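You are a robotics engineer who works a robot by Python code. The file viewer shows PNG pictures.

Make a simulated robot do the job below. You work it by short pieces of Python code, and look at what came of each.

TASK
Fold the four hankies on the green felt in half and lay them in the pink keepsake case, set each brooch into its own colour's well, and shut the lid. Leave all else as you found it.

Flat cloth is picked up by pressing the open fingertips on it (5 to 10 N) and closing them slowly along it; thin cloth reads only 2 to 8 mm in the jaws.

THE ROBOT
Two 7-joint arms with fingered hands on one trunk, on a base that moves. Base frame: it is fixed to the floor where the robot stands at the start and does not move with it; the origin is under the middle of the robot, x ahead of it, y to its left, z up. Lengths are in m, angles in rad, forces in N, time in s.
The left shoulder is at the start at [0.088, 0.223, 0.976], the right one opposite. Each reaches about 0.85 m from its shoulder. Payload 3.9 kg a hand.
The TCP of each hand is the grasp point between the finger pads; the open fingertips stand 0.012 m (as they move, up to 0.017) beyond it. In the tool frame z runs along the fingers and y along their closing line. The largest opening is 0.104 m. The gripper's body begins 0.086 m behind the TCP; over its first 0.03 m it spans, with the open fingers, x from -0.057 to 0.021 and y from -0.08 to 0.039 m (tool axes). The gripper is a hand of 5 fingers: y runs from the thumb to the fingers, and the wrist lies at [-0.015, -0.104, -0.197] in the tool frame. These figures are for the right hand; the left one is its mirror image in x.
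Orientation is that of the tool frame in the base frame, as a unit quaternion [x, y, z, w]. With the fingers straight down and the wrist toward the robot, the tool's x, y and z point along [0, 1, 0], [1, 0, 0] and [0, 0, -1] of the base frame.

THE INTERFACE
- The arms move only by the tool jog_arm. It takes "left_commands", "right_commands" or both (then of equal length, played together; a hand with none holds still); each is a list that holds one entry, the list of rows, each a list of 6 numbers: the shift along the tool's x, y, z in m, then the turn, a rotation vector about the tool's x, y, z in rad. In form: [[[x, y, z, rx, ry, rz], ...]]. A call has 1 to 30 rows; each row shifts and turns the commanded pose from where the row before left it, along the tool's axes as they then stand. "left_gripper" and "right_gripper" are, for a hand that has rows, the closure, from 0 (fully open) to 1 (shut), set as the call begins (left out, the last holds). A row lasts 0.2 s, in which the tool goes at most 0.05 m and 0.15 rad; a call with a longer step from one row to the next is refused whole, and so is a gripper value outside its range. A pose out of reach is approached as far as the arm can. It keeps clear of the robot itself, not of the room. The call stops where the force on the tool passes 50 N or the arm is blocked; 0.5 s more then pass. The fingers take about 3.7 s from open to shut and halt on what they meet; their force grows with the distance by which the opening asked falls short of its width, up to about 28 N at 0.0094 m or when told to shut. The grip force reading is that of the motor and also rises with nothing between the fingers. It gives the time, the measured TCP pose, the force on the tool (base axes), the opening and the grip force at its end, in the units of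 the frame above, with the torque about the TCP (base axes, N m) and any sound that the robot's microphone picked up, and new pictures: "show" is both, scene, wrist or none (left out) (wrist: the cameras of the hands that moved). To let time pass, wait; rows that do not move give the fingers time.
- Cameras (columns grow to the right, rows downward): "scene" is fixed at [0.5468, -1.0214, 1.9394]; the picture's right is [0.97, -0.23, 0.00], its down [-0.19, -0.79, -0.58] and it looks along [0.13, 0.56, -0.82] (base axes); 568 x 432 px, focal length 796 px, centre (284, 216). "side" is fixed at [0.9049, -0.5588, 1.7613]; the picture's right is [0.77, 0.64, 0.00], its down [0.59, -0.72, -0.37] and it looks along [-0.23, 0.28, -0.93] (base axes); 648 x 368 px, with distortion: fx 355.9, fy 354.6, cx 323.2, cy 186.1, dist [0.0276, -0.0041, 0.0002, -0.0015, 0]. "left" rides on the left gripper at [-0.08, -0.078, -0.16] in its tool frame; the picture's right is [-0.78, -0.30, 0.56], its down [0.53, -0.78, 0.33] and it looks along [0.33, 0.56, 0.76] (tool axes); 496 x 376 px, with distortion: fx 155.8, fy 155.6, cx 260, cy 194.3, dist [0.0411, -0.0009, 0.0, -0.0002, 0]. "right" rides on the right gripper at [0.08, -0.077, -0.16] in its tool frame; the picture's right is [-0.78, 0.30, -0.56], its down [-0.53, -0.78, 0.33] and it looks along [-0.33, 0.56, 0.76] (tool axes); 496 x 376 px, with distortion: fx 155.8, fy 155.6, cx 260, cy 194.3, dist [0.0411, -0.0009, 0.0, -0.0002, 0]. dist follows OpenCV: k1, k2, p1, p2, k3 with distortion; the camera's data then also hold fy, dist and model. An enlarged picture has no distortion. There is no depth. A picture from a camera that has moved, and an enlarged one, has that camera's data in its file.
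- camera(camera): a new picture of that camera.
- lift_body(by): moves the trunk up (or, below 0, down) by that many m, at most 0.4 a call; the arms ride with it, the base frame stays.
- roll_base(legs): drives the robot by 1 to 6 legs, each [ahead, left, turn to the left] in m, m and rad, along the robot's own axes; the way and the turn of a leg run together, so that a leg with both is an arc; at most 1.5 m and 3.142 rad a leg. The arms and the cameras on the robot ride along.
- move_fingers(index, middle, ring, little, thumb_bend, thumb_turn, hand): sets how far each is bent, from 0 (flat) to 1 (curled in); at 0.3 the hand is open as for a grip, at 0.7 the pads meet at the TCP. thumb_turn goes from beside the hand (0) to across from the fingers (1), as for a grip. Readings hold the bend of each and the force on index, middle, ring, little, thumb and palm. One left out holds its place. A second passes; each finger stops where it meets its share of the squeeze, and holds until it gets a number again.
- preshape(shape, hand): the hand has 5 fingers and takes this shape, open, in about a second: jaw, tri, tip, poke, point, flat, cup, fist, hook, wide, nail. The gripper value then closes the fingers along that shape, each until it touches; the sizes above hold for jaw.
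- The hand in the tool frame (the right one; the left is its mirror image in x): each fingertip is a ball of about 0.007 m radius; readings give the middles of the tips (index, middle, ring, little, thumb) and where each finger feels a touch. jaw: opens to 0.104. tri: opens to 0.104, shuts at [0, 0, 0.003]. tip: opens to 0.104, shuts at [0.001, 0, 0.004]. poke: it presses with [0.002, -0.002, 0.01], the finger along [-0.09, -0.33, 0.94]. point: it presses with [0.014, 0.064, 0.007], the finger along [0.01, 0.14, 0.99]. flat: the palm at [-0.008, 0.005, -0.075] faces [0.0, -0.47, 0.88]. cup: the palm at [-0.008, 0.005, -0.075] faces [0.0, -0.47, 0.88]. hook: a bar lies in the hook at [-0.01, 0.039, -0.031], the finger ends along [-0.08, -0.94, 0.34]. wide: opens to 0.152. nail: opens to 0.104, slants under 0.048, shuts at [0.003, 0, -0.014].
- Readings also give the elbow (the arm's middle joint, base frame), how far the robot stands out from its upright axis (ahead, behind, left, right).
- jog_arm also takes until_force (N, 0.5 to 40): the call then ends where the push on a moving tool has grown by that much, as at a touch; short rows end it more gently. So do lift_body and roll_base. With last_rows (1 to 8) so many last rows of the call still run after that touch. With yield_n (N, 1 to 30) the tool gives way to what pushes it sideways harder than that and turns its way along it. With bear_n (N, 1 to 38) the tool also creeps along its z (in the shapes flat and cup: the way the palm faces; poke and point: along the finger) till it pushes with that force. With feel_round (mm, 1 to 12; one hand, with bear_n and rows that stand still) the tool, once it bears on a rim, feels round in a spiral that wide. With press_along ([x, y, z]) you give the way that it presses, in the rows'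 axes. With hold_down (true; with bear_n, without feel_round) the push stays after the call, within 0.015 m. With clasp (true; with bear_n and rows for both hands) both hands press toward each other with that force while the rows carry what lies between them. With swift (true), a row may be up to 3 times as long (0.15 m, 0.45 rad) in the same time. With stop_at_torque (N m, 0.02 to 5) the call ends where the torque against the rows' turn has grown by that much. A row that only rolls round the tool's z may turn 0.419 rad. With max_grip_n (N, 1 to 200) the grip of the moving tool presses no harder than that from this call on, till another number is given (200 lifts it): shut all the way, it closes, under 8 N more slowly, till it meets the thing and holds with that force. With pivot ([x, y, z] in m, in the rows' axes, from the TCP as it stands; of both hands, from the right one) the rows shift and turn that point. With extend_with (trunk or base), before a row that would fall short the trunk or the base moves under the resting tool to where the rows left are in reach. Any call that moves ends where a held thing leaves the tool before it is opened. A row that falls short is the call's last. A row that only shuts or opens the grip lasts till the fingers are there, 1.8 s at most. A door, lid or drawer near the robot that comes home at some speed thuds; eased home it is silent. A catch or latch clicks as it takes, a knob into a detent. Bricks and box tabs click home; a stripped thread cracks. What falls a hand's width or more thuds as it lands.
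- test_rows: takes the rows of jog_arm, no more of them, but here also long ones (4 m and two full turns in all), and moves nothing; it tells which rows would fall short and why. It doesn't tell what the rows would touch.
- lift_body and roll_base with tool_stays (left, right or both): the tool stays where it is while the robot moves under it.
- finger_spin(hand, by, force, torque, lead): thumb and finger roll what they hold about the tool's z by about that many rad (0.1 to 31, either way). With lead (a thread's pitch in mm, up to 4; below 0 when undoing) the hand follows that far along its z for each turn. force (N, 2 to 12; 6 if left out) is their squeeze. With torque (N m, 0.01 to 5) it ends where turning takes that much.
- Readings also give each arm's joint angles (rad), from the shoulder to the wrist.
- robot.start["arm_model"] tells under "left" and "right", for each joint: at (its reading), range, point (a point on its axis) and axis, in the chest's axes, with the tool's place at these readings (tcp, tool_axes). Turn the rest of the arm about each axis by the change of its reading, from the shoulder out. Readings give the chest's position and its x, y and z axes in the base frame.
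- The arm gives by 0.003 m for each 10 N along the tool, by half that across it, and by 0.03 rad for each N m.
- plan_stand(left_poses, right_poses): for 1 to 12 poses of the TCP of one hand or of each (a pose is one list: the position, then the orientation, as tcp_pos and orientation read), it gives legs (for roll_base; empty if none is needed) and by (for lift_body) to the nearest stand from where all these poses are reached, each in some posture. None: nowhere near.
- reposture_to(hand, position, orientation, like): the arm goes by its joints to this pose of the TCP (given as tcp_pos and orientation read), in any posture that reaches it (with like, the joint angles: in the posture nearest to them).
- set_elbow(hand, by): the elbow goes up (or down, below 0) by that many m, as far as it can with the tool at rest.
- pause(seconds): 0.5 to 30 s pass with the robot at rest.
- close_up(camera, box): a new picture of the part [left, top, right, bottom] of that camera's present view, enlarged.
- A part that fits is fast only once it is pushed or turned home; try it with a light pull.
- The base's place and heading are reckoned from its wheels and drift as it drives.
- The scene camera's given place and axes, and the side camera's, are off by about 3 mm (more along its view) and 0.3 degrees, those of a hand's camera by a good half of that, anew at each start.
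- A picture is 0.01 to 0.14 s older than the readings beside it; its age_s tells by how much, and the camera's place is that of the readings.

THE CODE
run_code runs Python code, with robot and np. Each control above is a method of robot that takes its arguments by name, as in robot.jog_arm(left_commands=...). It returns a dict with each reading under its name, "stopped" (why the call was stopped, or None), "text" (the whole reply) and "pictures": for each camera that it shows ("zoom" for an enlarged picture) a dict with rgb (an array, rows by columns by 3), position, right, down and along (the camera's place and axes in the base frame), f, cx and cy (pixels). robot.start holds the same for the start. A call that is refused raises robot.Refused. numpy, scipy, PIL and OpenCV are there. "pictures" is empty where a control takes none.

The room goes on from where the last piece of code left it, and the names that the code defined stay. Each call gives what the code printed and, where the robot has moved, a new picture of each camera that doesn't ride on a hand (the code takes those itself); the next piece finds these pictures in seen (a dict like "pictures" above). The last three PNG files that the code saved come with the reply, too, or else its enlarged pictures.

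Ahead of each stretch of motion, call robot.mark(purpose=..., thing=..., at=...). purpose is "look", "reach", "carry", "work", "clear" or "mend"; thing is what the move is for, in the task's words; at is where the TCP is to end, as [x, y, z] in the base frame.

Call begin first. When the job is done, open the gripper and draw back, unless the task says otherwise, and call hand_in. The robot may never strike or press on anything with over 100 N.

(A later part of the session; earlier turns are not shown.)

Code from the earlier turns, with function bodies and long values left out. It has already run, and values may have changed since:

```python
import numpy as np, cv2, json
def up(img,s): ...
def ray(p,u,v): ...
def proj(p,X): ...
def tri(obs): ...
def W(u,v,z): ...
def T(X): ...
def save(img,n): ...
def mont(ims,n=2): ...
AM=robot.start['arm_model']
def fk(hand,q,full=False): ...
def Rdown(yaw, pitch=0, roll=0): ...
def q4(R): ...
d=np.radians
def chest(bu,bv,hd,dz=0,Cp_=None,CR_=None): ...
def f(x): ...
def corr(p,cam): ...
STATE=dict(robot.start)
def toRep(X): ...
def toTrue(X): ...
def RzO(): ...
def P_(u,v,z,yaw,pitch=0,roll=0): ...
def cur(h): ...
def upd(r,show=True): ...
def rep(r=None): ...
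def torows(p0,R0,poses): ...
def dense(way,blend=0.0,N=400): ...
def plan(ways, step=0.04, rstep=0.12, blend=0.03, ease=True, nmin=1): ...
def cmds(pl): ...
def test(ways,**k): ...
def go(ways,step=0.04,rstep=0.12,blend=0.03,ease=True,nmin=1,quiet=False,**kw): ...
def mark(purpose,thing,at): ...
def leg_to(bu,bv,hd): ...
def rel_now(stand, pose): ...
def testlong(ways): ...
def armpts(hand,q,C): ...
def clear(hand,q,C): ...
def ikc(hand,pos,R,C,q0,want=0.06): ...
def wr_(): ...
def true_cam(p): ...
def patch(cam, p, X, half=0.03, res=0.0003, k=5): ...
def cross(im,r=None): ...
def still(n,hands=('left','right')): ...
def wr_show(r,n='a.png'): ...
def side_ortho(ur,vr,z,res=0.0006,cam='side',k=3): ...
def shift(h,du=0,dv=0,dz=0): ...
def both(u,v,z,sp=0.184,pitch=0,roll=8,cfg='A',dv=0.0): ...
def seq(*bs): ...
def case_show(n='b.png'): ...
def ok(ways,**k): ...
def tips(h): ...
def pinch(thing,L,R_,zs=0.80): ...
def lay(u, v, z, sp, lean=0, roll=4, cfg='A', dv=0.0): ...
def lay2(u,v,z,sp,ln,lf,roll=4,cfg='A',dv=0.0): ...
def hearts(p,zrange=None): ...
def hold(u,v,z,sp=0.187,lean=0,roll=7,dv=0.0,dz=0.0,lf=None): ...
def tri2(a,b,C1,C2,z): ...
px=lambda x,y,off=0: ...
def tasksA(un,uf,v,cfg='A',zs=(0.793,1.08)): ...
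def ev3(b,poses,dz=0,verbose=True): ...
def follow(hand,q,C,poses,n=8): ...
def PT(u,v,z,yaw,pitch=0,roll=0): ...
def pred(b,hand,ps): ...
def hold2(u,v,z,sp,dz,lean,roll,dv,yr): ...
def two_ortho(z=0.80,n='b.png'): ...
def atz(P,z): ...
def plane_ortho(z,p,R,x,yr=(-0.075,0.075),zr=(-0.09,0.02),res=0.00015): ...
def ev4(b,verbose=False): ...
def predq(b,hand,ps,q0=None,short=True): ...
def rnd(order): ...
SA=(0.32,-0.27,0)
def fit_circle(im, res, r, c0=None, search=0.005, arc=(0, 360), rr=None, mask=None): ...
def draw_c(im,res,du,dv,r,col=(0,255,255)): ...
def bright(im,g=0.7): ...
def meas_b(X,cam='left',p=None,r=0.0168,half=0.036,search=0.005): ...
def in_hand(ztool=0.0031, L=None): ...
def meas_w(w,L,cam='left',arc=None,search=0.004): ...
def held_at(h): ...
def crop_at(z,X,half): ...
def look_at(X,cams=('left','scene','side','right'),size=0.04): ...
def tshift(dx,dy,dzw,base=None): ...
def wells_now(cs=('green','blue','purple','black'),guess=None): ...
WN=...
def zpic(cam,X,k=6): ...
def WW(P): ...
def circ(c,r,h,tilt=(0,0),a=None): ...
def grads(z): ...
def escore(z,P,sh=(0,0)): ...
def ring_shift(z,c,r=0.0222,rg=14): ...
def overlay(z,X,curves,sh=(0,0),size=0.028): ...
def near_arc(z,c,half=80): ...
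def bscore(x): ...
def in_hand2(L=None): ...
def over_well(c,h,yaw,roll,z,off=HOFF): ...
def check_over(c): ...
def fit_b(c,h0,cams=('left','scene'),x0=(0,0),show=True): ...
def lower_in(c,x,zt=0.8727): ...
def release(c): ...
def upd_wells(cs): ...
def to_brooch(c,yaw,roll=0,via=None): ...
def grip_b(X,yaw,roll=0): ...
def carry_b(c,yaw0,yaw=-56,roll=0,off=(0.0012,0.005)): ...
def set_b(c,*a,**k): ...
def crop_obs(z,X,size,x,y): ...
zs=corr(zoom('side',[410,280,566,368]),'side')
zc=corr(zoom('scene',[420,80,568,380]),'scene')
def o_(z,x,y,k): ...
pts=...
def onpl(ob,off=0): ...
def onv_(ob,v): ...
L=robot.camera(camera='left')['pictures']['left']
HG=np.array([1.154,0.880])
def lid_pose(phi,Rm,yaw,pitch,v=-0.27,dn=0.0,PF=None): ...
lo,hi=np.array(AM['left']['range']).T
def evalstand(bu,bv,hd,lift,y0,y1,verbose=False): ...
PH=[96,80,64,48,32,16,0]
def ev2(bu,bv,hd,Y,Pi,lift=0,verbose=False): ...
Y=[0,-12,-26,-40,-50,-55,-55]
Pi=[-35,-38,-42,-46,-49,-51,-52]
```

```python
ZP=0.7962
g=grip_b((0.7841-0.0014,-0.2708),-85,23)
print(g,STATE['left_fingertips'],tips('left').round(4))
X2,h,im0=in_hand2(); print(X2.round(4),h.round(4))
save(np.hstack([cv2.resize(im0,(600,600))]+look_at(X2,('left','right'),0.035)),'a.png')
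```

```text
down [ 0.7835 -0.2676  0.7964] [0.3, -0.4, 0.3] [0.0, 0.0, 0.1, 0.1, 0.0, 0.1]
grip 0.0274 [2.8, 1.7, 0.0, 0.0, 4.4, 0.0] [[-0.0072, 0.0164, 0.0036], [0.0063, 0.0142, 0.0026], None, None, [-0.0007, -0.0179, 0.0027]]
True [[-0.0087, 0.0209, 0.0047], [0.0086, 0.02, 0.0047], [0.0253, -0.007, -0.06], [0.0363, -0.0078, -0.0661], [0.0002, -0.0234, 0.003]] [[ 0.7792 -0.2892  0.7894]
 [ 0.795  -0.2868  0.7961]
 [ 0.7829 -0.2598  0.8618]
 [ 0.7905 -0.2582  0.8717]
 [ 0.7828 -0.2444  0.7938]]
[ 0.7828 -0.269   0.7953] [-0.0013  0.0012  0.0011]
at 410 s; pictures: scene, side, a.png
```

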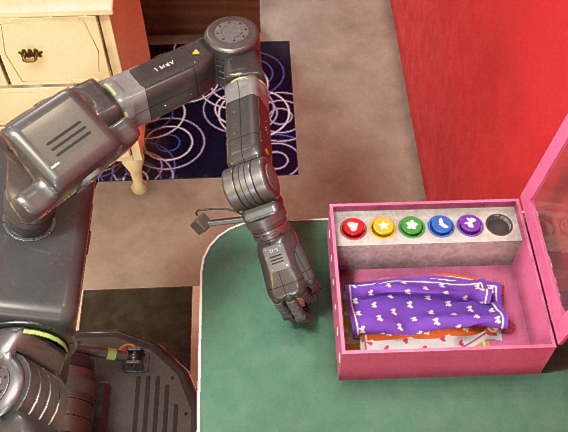

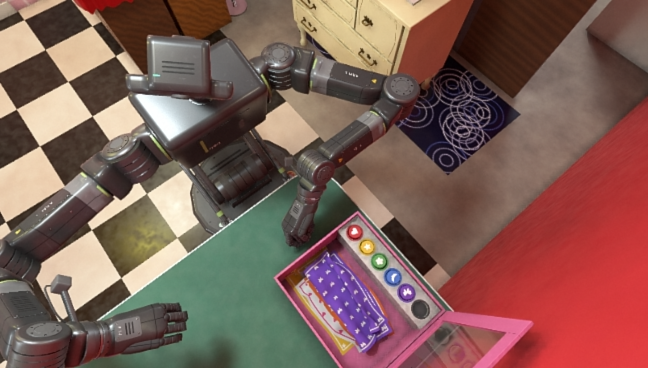

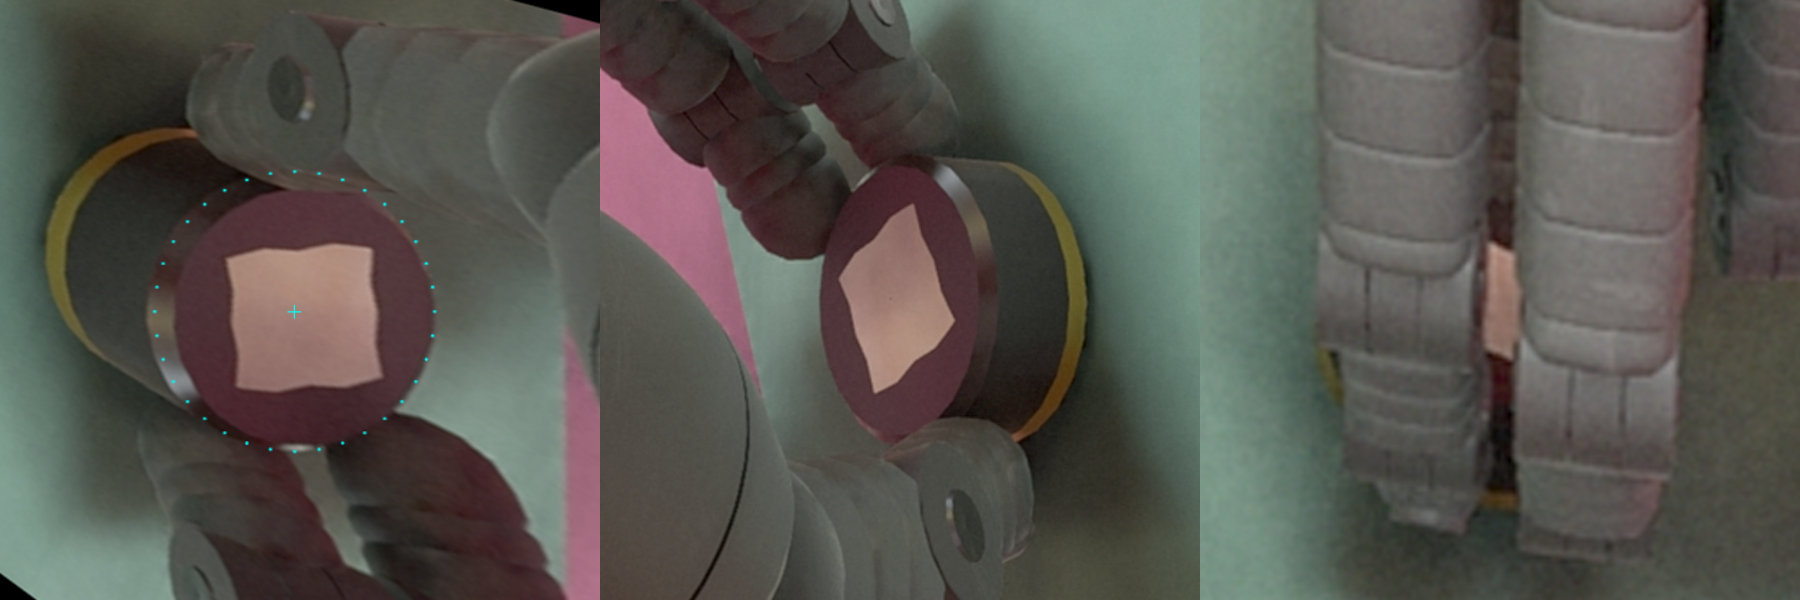

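```python
w=WN['black']; u,v=w[0]+0.0005,w[1]+0.0045
q=predq(SA,'left',[(0.783,-0.268,0.912,-85,-1,23),(1.05,-0.18,0.912,-68,-1,23),(u,v,0.90,-68,-1,23),(u,v,0.887,-68,-1,23),(u,v,0.874,-68,-1,23)])
p=T(toTrue(cur('left')[0]))
waysK={'left':[P_(p[0]-0.003,p[1],0.86,-85,-1,23),P_(0.79,-0.262,0.915,-84,-1,23),P_(1.06,-0.19,0.912,-70,-1,23),P_(u-0.003,v,0.895,-68,-1,23),P_(u,v,0.874,-68,-1,23)]}
print(ok(waysK,step=0.035,blend=0.015))
```

```text
[  0.783  -0.268   0.912 -85.     -1.     23.   ] [ 2.03  0.62 -1.35  2.09  1.49 -1.11 -0.05] e 0.0 m 0.42 tab 0.17 el [0.68 0.13 1.03]
[  1.05   -0.18    0.912 -68.     -1.     23.   ] [ 1.97  0.4  -1.37  1.06  1.58 -1.08 -0.65] e 0.0 m 0.8 tab 0.155 el [0.71 0.06 1.02]
[  1.116  -0.172   0.9   -68.     -1.     23.   ] [ 1.97  0.11 -1.29  0.41  1.68 -1.11 -1.07] e 0.0 m 0.38 tab 0.161 el [ 0.73 -0.03  1.02]
[  1.116  -0.172   0.887 -68.     -1.     23.   ] [ 1.95  0.13 -1.3   0.45  1.67 -1.08 -1.06] e 0.0 m 0.42 tab 0.148 el [ 0.73 -0.02  1.01]
[  1.116  -0.172   0.874 -68.     -1.     23.   ] [ 1.92  0.15 -1.31  0.49  1.66 -1.06 -1.04] e 0.0 m 0.45 tab 0.135 el [ 0.73 -0.02  1.01]
True
at 410 s; pictures: scene, side
```

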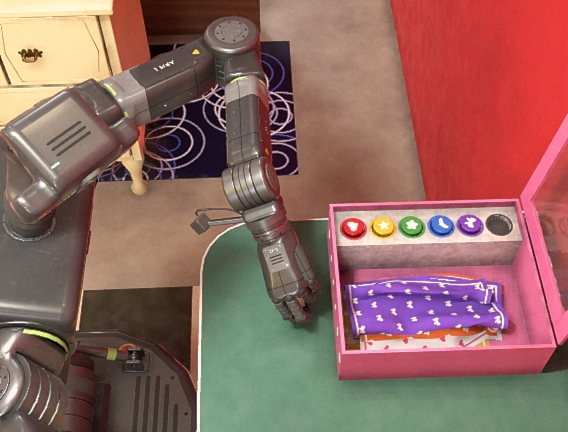

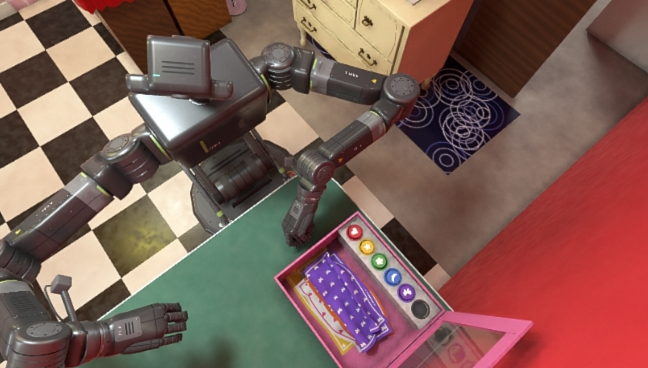

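```python
ways={'left':waysK['left'][:3]+[P_(u-0.010,v-0.002,0.902,-68,-1,23),P_(u-0.004,v,0.889,-68,-1,23)]}
mark('carry','black brooch',P_(u,v,0.874,-68)[0])
go(ways,step=0.035,blend=0.015)
x,ims=fit_b('black',28,x0=(-4,0))
ims+=look_at([1.145,-0.185,0.935],('scene','side'),0.05)
save(mont(ims,2),'a.png')
```

```text
t 414.2 stopped: None
   left joints allow a turn about the tool's z of: [0.175, -2.269]
   left [ 1.1117 -0.1738  0.8905] yaw -68.2 z [ 0.372  0.132 -0.919] F [ 0.9 -0.5  0.2] gap 0.0259 grip 6.0 ff [3.8, 2.0, 0.1, 0.0, 5.9, 0.0]
       q [ 1.93  0.23 -1.31  0.66  1.63 -1.08 -0.94] el [0.73 0.01 1.01]
   right [ 0.7802 -0.6207  0.9684] yaw 69.8 z [ 0.002  0.002 -1.   ] F [0.2 0.  0. ] gap 0.0354 grip 0.1 ff [0.2, 0.1, 0.0, 0.0, 0.0, 0.0]
       q [ 2.24  1.31 -1.44  1.66  2.19 -1.59 -0.7 ] el [ 0.5  -0.81  1.02]
black du,dv,top mm, tilt [-4.6 -4.4 29.7  0.3 -2.1] {'left': array([ 4.4, 18.2]), 'scene': array([-0. ,  0.2])}
at 414 s; pictures: scene, side, a.png
```

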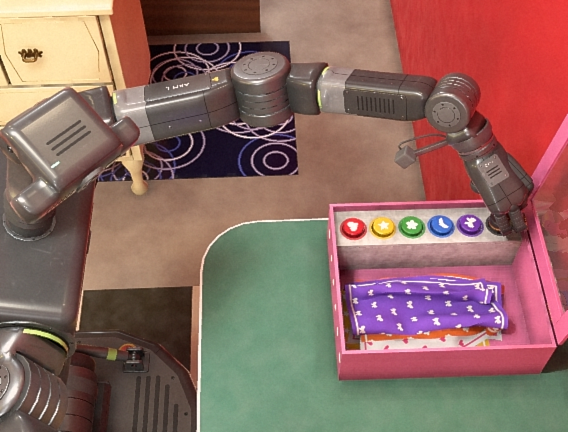

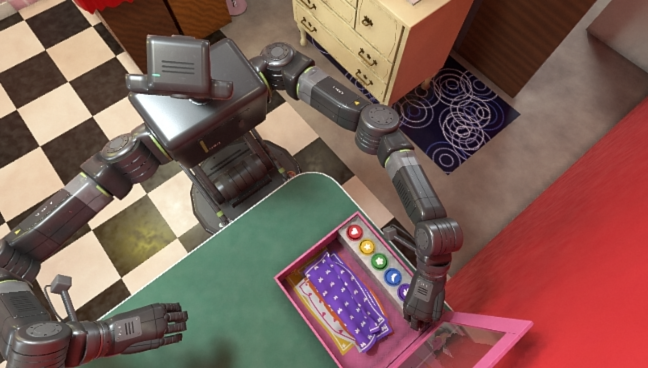

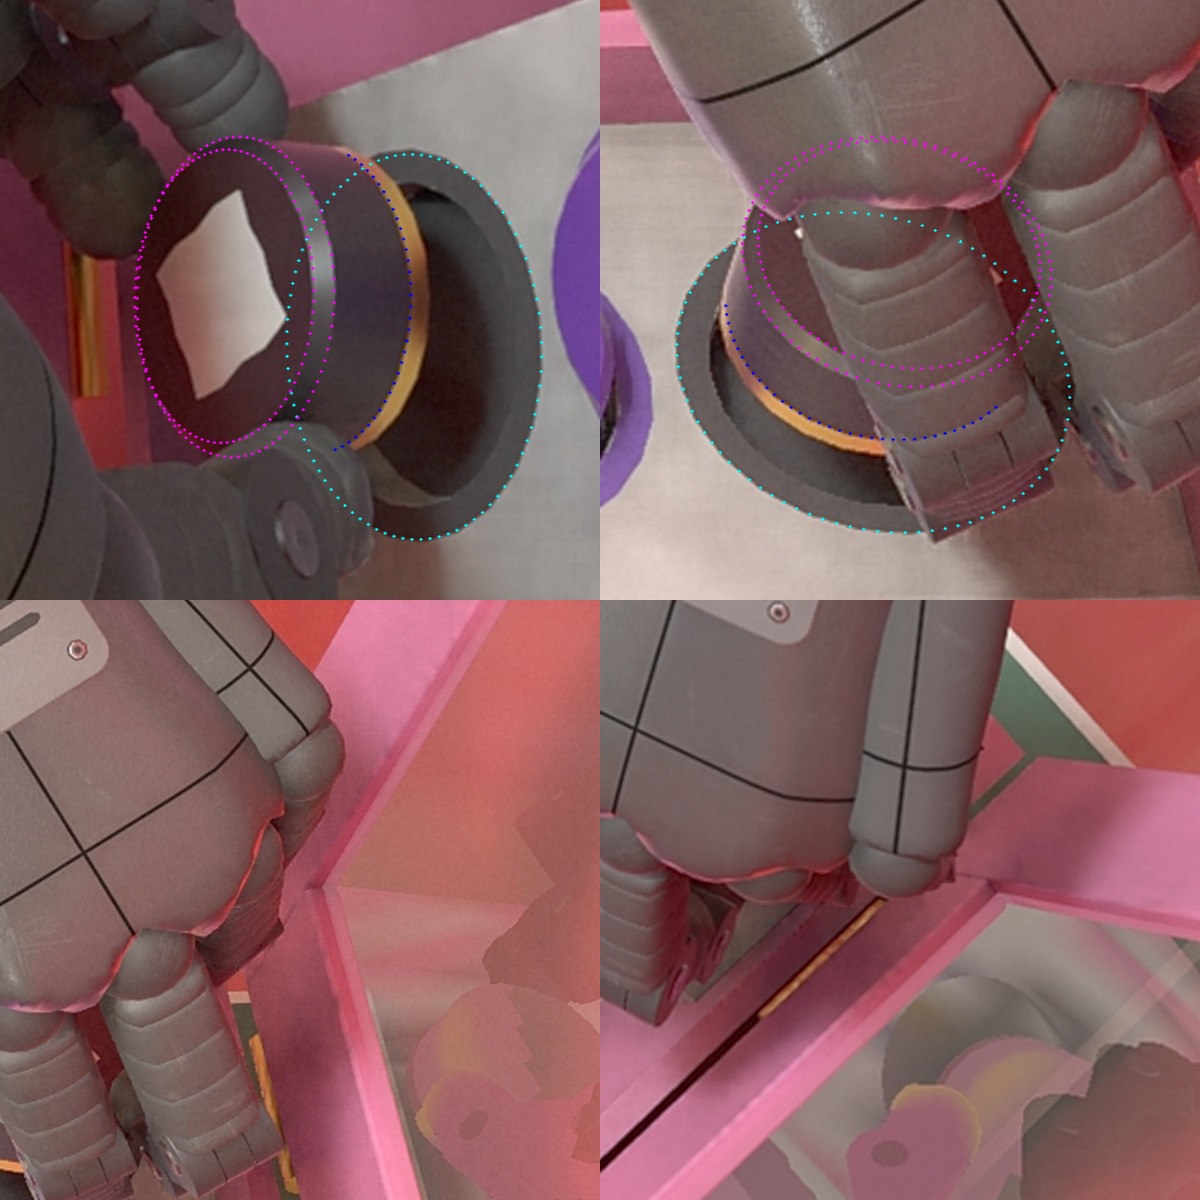

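```python
p=T(toTrue(cur('left')[0])); f0=np.array(STATE['left_ft_force'])
r=go({'left':[shift('left',0.0038,0.0042,0.883-p[2]),shift('left',0.0042,0.0044,0.8782-p[2])]},step=0.005,blend=0.002)
x,ims=fit_b('black',17.5)
save(mont(ims,2),'a.png')
```

```text
t 415.2 stopped: None
   left joints allow a turn about the tool's z of: [0.175, -2.269]
   left [ 1.116  -0.1689  0.8784] yaw -68.2 z [ 0.37   0.131 -0.92 ] F [ 0.5 -0.3  0.4] gap 0.0259 grip 6.2 ff [3.8, 2.3, 0.1, 0.0, 5.8, 0.0]
       q [ 1.91  0.23 -1.3   0.63  1.63 -1.06 -0.97] el [0.73 0.01 1.  ]
   right [ 0.7803 -0.6207  0.9684] yaw 69.8 z [ 0.002  0.002 -1.   ] F [ 0.3  0.1 -0.1] gap 0.0354 grip 0.0 ff [0.0, 0.0, 0.1, 0.0, 0.0, 0.0]
       q [ 2.25  1.31 -1.44  1.66  2.19 -1.59 -0.7 ] el [ 0.5  -0.81  1.02]
black du,dv,top mm, tilt [ 0.3  0.5 17.5  0.9 -2.1] {'left': array([ 4.4, 18.4]), 'scene': array([-0.4, -0. ])}
at 415 s; pictures: scene, side, a.png
```

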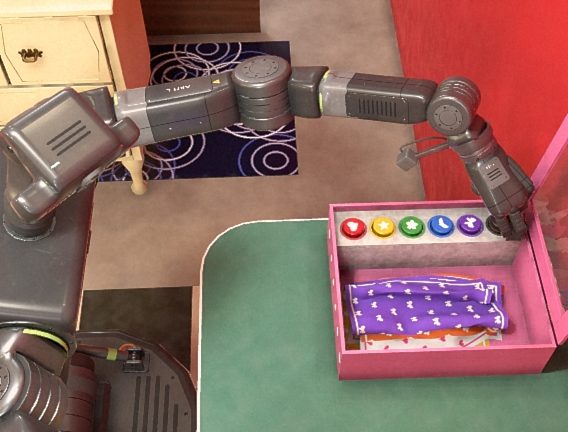

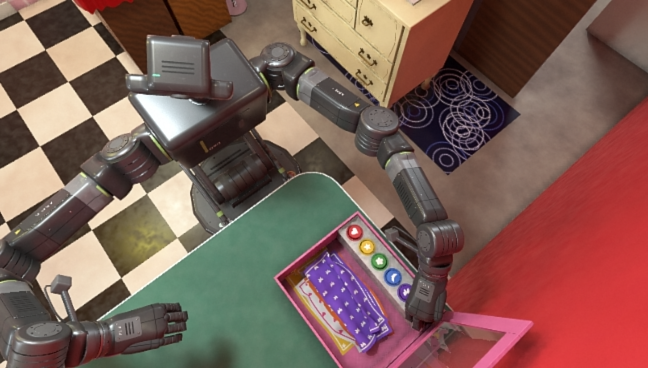

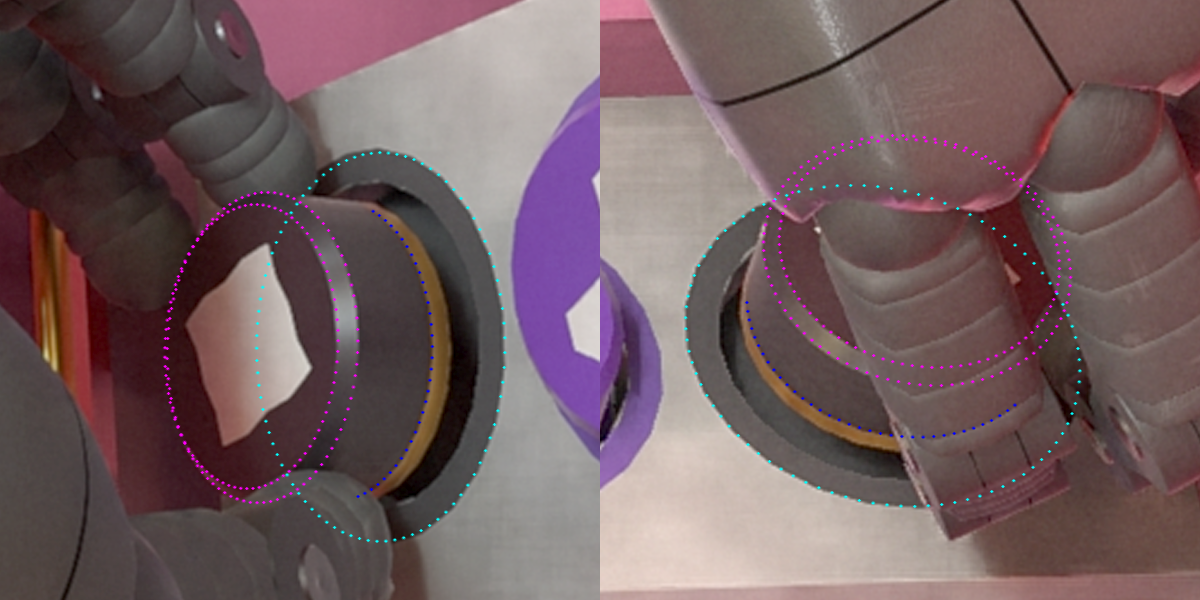

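```python
f0=np.array(STATE['left_ft_force'])
r=go({'left':[shift('left',-0.0007,-0.0006,-0.0036)]},step=0.002,ease=False,quiet=True)
df=np.array(STATE['left_ft_force'])-f0; print(T(toTrue(cur('left')[0])).round(4),df.round(1),STATE['left_finger forces'])
x2,ims=fit_b('black',14)
if np.hypot(x2[0],x2[1])<1.4 and x2[2]<15.2 and np.linalg.norm(df)<2:
    mark('clear','black brooch',shift('left',-0.02,0,0.04)[0])
    r=upd(robot.jog_arm(**still(1,('left',)),left_gripper=0.66),False)
    print('open',STATE['left_finger_gap'],STATE['left_ft_force'],STATE['left_finger forces'])
    x3,i3=fit_b('black',9); ims+=i3
save(mont(ims,2),'a.png')
```

```text
[ 1.115  -0.1702  0.8758] [0.2 0.1 2.1] [5.7, 2.1, 0.0, 0.0, 6.0, 0.0]
black du,dv,top mm, tilt [-0.4 -0.  15.1  0.8 -2.5] {'left': array([ 5.2, 15.8]), 'scene': array([-1.4,  2.4])}
at 416 s; pictures: scene, side, a.png
```

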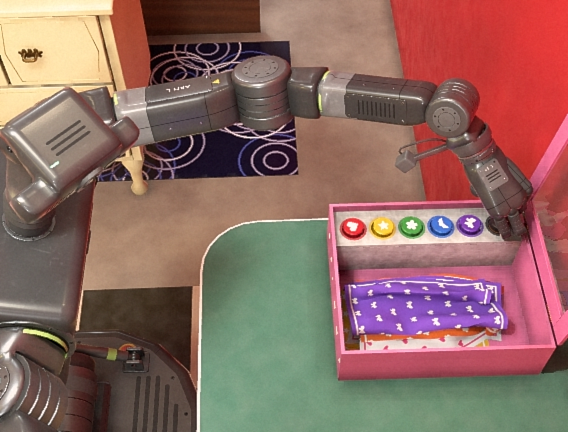

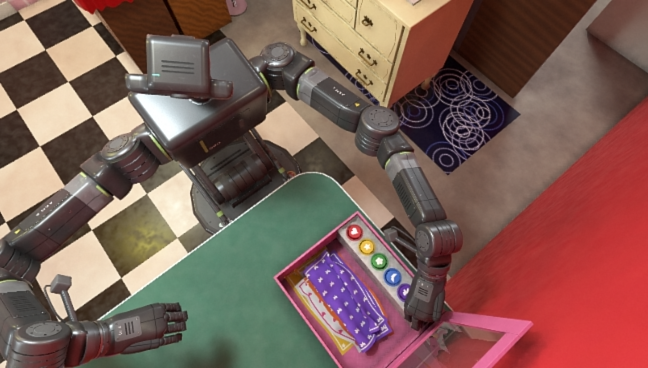

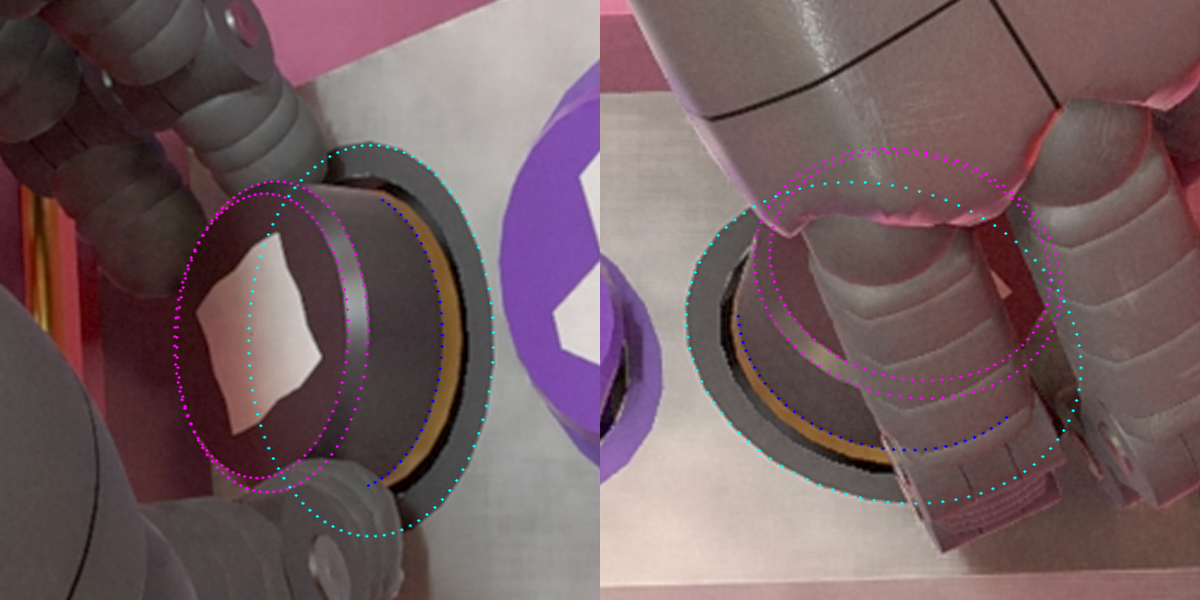

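```python
mark('clear','black brooch',shift('left',-0.02,0,0.04)[0])
r=upd(robot.jog_arm(**still(1,('left',)),left_gripper=0.66),False)
print('open',STATE['left_finger_gap'],STATE['left_ft_force'],STATE['left_finger forces'])
x3,ims=fit_b('black',9)
save(mont(ims,2),'a.png')
```

```text
open 0.0354 [0.1, -0.7, 3.6] [1.8, 0.0, 0.0, 0.1, 1.4, 0.0]
black du,dv,top mm, tilt [ 0.8  1.2  7.2 -1.3 -0.9] {'left': array([3.2, 5.2]), 'scene': array([-5.6,  7. ])}
at 418 s; pictures: scene, side, a.png
```

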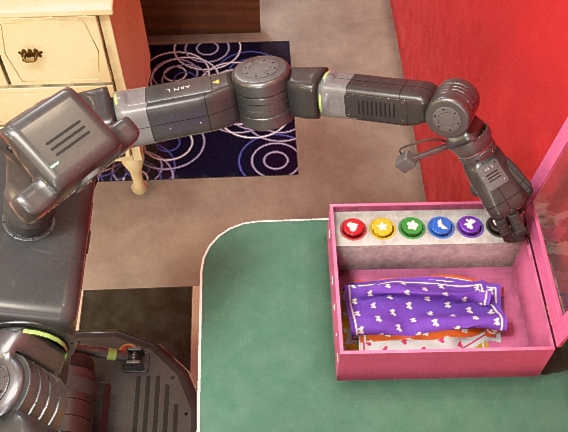

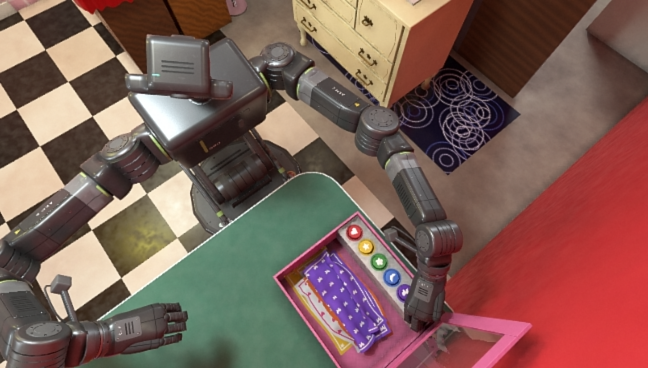

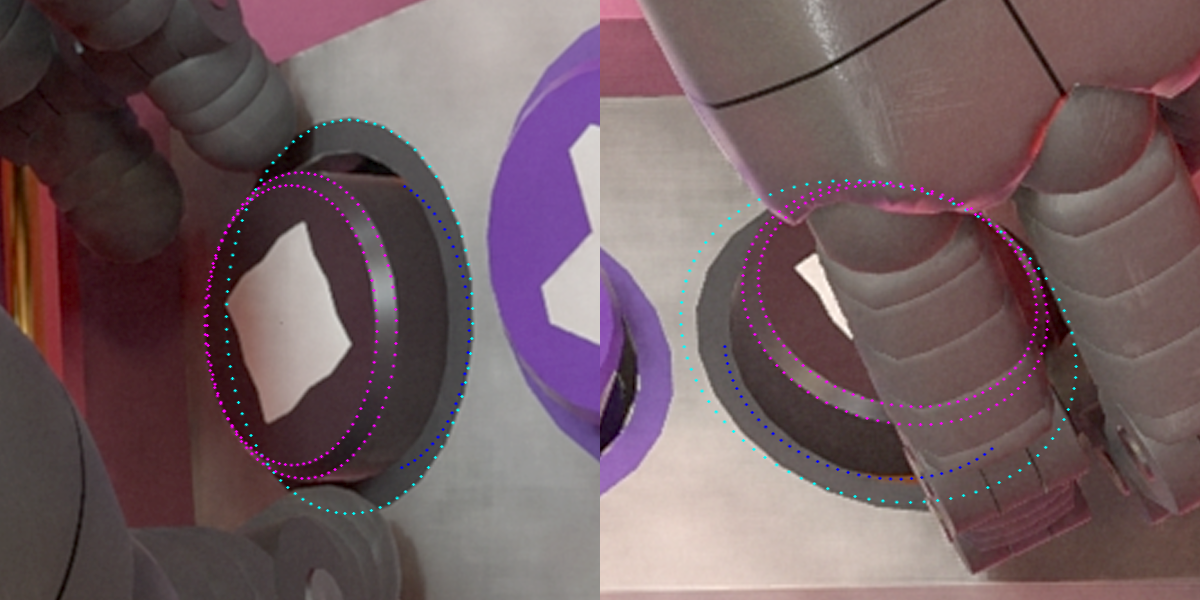

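```python
ways={'left':[shift('left',-0.002,-0.002,0.03),P_(1.05,-0.165,0.98,-55,-8,16),P_(1.03,-0.15,1.12,-25,-22,6),P_(1.04,-0.14,1.25,0,-34,0)]}
if ok(ways,blend=0.012):
    mark('reach','lid',P_(1.19,-0.27,1.2,0)[0])
    go(ways,blend=0.012)
    upd_wells(('red','yellow','blue','black')); upd_wells(('red','yellow','blue','black')); print(WN['red'],WN['black'])
    ims=[]
    for c in WN:
        x,i_=fit_b(c,8.5,cams=('scene','side','right')); ims.append(i_[0])
    save(mont(ims,3),'a.png')
```

```text
t 423.1 stopped: None
   left joints allow a turn about the tool's z of: [0.873, -0.873]
   left [ 1.0398 -0.1391  1.249 ] yaw 0.2 z [ 0.558  0.001 -0.83 ] F [ 0.4 -0.5  0.2] gap 0.0355 grip 0.0 ff [0.0, 0.0, 0.0, 0.0, 0.0, 0.0]
       q [ 2.5   0.33 -1.42  0.96  1.13 -1.23  0.67] el [0.66 0.04 1.17]
   right [ 0.7805 -0.6206  0.9683] yaw 69.8 z [ 0.002  0.002 -1.   ] F [ 0.3  0.1 -0.4] gap 0.0354 grip 0.1 ff [0.1, 0.0, 0.0, 0.0, 0.0, 0.0]
       q [ 2.25  1.3  -1.44  1.66  2.19 -1.59 -0.7 ] el [ 0.5  -0.81  1.02]
case moved mm [-1.  -0.5] deg -0.52
case moved mm [ 0. -0.] deg 0.0
[ 0.8745 -0.1736  0.86  ] [ 1.1147 -0.1777  0.86  ]
red du,dv,top mm, tilt [ 0.3  0.8  8.6 -0.4 -0.2] {'scene': array([-0. , -0.2]), 'side': array([ 0.4, -0. ]), 'right': array([-2., -5.])}
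yellow du,dv,top mm, tilt [ 0.8  0.   8.6 -1.   0.4] {'scene': array([-0.2,  0.2]), 'side': array([-0.4, -0.2]), 'right': array([ 2.2, -6. ])}
green du,dv,top mm, tilt [-1.1 -0.8  8.7 -0.3 -0.4] {'scene': array([-0.4, -0. ]), 'side': array([-0.2, -0. ]), 'right': array([-2.4, -6.4])}
blue du,dv,top mm, tilt [-1.5 -1.5  8.9 -0.3 -0.2] {'scene': array([-0.2, -0. ]), 'side': array([-0.4, -0.2]), 'right': array([-2.6, -6.6])}
purple du,dv,top mm, tilt [-1.6 -1.5  8.9 -0.3 -0.4] {'scene': array([-0.4, -0.2]), 'side': array([-0.2, -0.2]), 'right': array([-2.8, -7.4])}
black du,dv,top mm, tilt [-1.6 -0.8  8.9 -0.1 -0.1] {'scene': array([-0. , -0.2]), 'side': array([-0.2, -0.4]), 'right': array([-2.6, -8.2])}
at 423 s; pictures: scene, side, a.png
```

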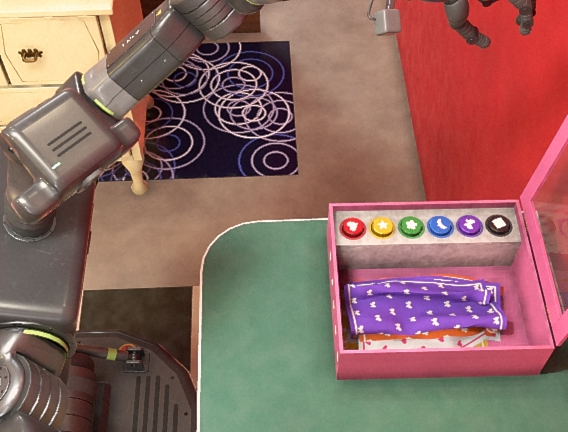

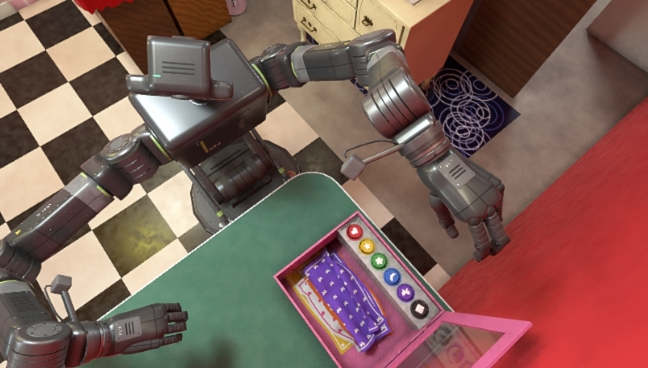

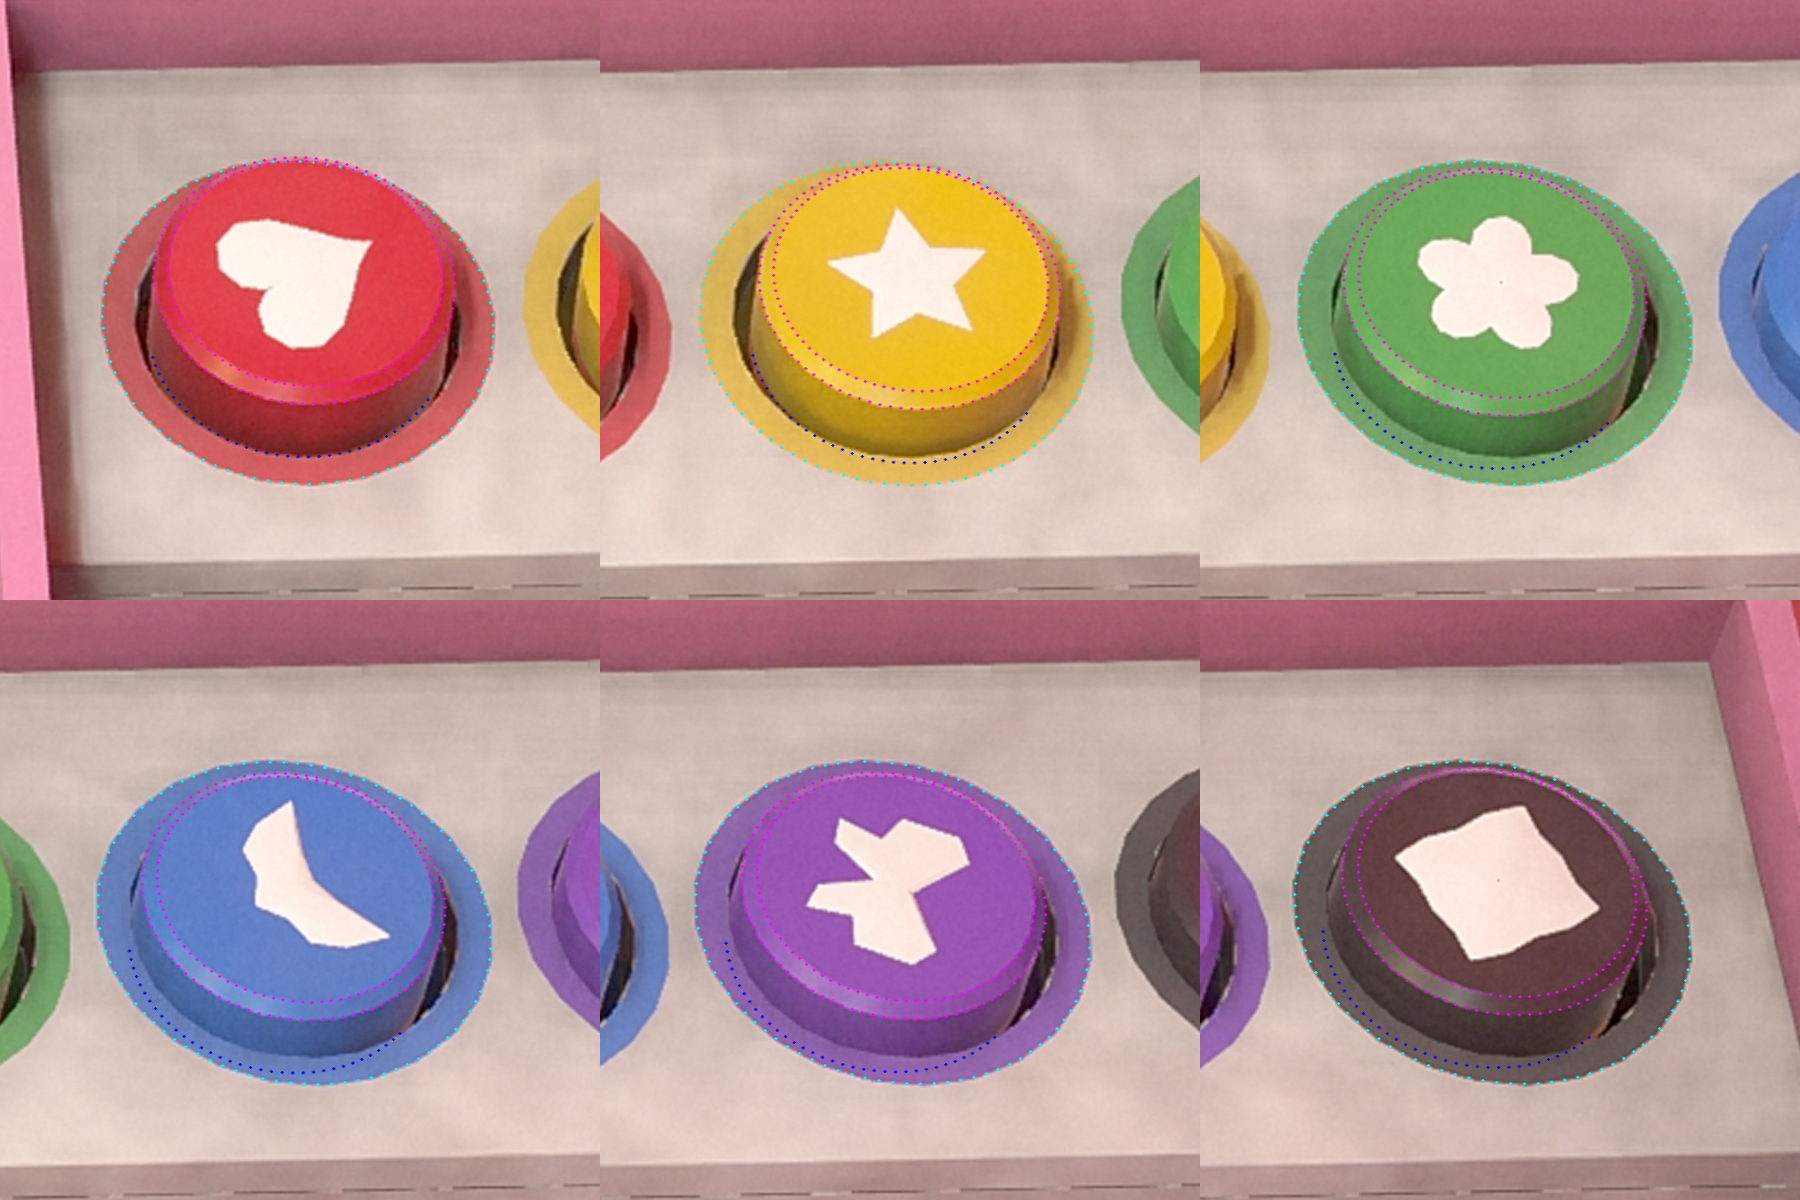

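```python
L=robot.camera(camera='left')['pictures']['left']
TABg=[1.188,-0.272,1.2]
zt0=zpic('left',TABg,4); ztr0=zpic('right',TABg,5)
print(clear('right',STATE['right_joint angles'],chest(0.40,-0.40,0)).round(3))
leg=leg_to(0.40,-0.40,0); print(leg)
mark('reach','lid',P_(1.12,-0.27,1.25,0)[0])
r=upd(robot.roll_base(legs=[leg]))
L=robot.camera(camera='left')['pictures']['left']
zt1=zpic('left',TABg,4)
up(L['rgb'],3).save('a.png'); up(np.hstack([bright(zt0['rgb']),bright(zt1['rgb'])]),2).save('b.png')
```

```text
[0.131 0.116 0.162 0.32 ]
[0.07747328547309106, -0.12653013287675693, 0.005504440784612402]
t 425.1 stopped: None
   left [ 1.1152 -0.2627  1.2494] yaw 0.4 z [ 0.559  0.003 -0.829] F [0.6 0.  0.2] gap 0.0355 grip 0.0 ff [0.0, 0.0, 0.0, 0.1, 0.0, 0.0]
       q [ 2.5   0.33 -1.42  0.96  1.13 -1.23  0.67] el [ 0.74 -0.09  1.17]
   right [ 0.8578 -0.7449  0.9689] yaw 69.9 z [ 0.002  0.002 -1.   ] F [ 0.2  0.  -0.2] gap 0.0354 grip 0.0 ff [0.0, 0.0, 0.0, 0.1, 0.0, 0.0]
       q [ 2.25  1.3  -1.44  1.66  2.19 -1.59 -0.7 ] el [ 0.58 -0.93  1.02]
at 425 s; pictures: scene, side, a.png, b.png
```

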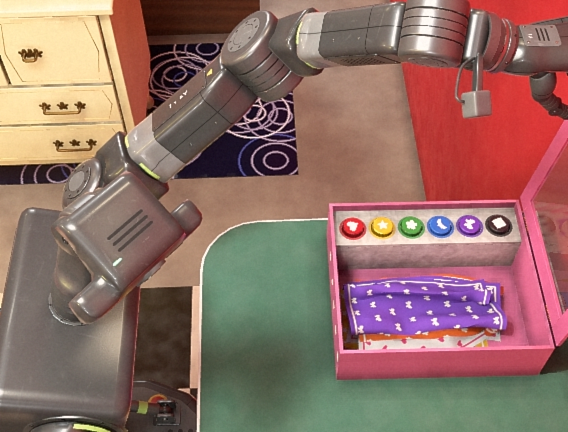

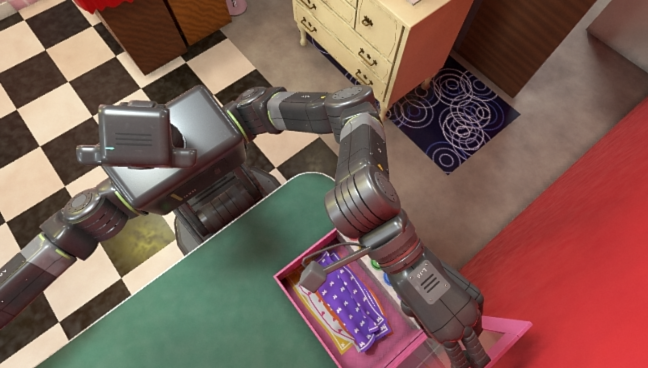

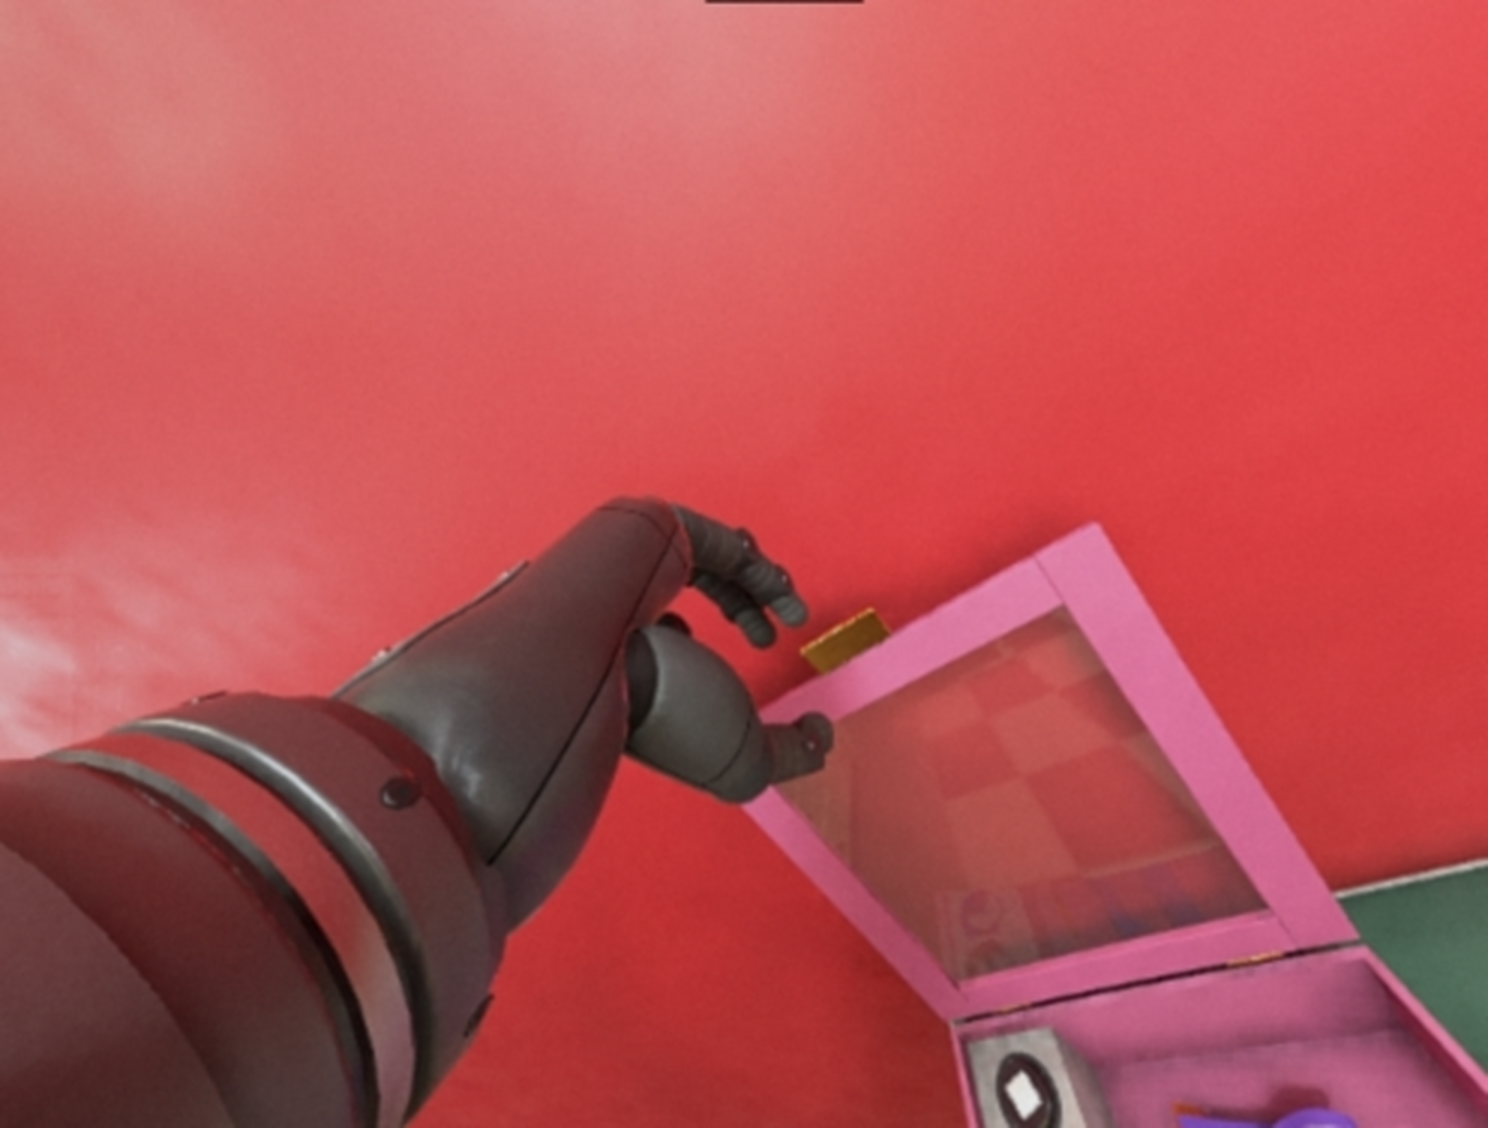

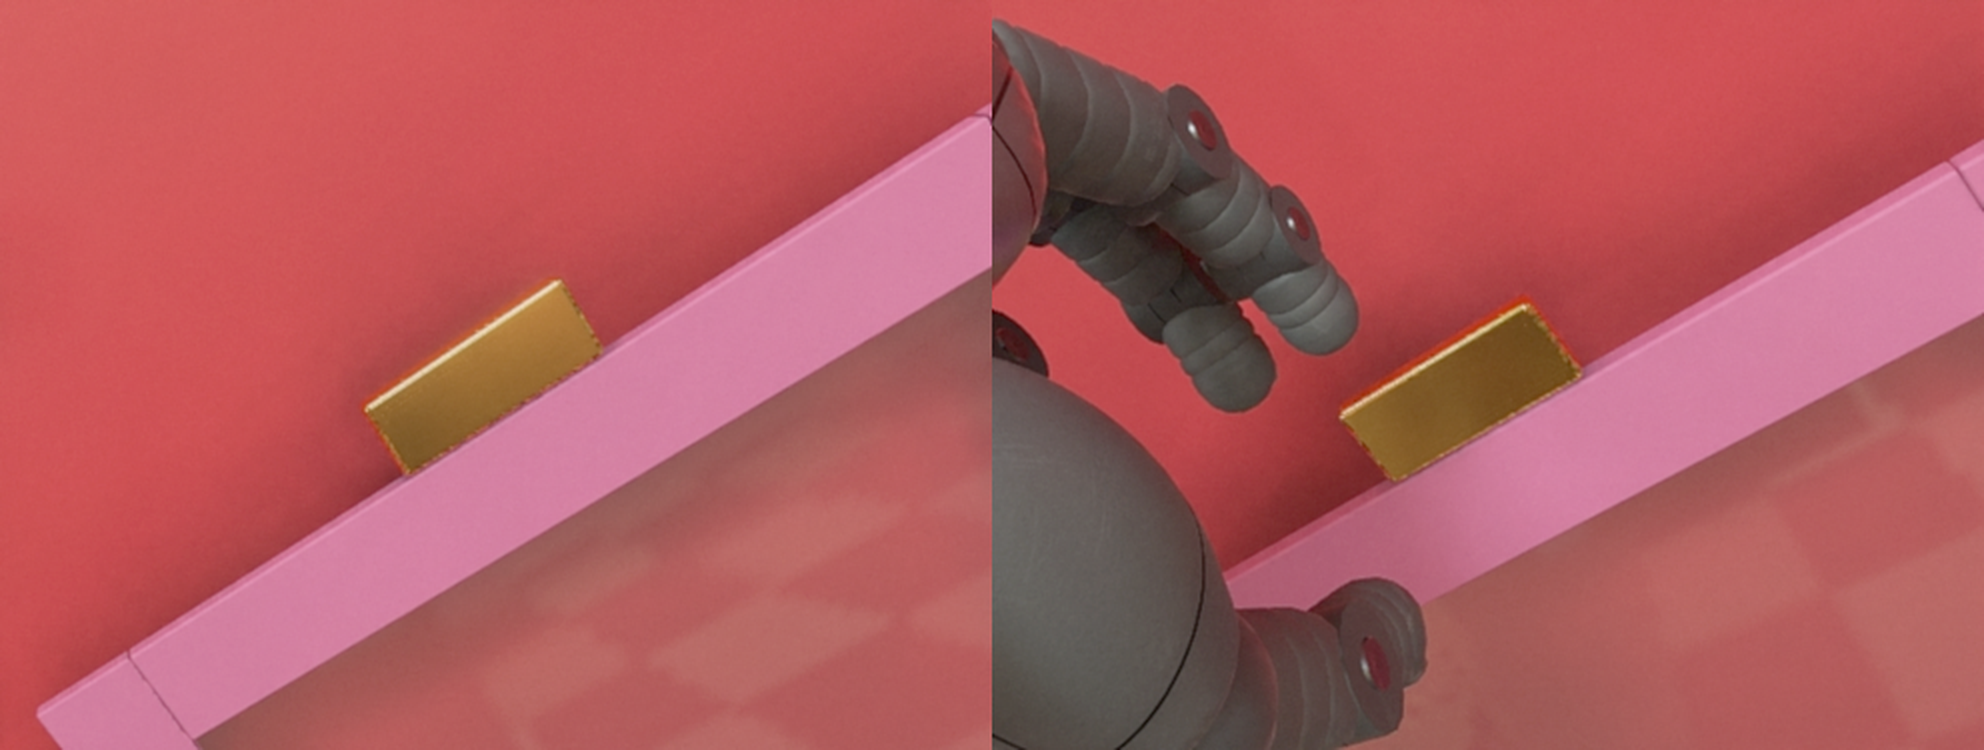

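```python
th=d(-0.52); Rc=np.array([[np.cos(th),-np.sin(th)],[np.sin(th),np.cos(th)]])
def mv(X): X=np.array(X,float); X[:2]=Rc@(X[:2]-[1.1157,-0.176])+[1.1147,-0.1777]; return X
dR=np.array([-0.0021,-0.267,0])
KP={'BL':mv([1.1535,-0.1365,0.884]),'BR':mv(np.array([1.1535,-0.1365,0.884])+dR),'TL':mv([1.1854,-0.1365,1.194]),'TR':mv(np.array([1.1854,-0.1365,1.194])+dR)}
print({k:v.round(4) for k,v in KP.items()})
ZK={k:zpic('left',KP[k],6) for k in ('BL','BR','TR')}
ims=[overlay(ZK[k],KP[k],[(KP[k][None],(0,255,255))],size=0.02) for k in ZK]
ZS={k:zpic(c,KP[k],6) for k,c in (('TL','side'),('BR','scene'),('BL','scene'))}
ims+=[overlay(ZS[k],KP[k],[(KP[k][None],(0,255,255))],size=0.02) for k in ZS]
save(mont(ims,3),'a.png')
tp=tips('left'); im=np.ascontiguousarray(np.array(up(bright(zt1['rgb']),3)))
for i,rr in ((0,0.007),(1,0.007),(4,0.0085)):
    uv,dd=proj(zt1,W(*tp[i])); q=(uv[0]+0.5)*3-0.5; cv2.circle(im,(int(q[0]),int(q[1])),int(rr*zt1['f']/dd[0]*3),(0,255,255),1)
save(im,'b.png')
```

```text
{'BL': array([ 1.1529, -0.1385,  0.884 ]), 'BR': array([ 1.1483, -0.4055,  0.884 ]), 'TL': array([ 1.1848, -0.1388,  1.194 ]), 'TR': array([ 1.1802, -0.4058,  1.194 ])}
at 425 s; pictures: a.png, b.png
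```

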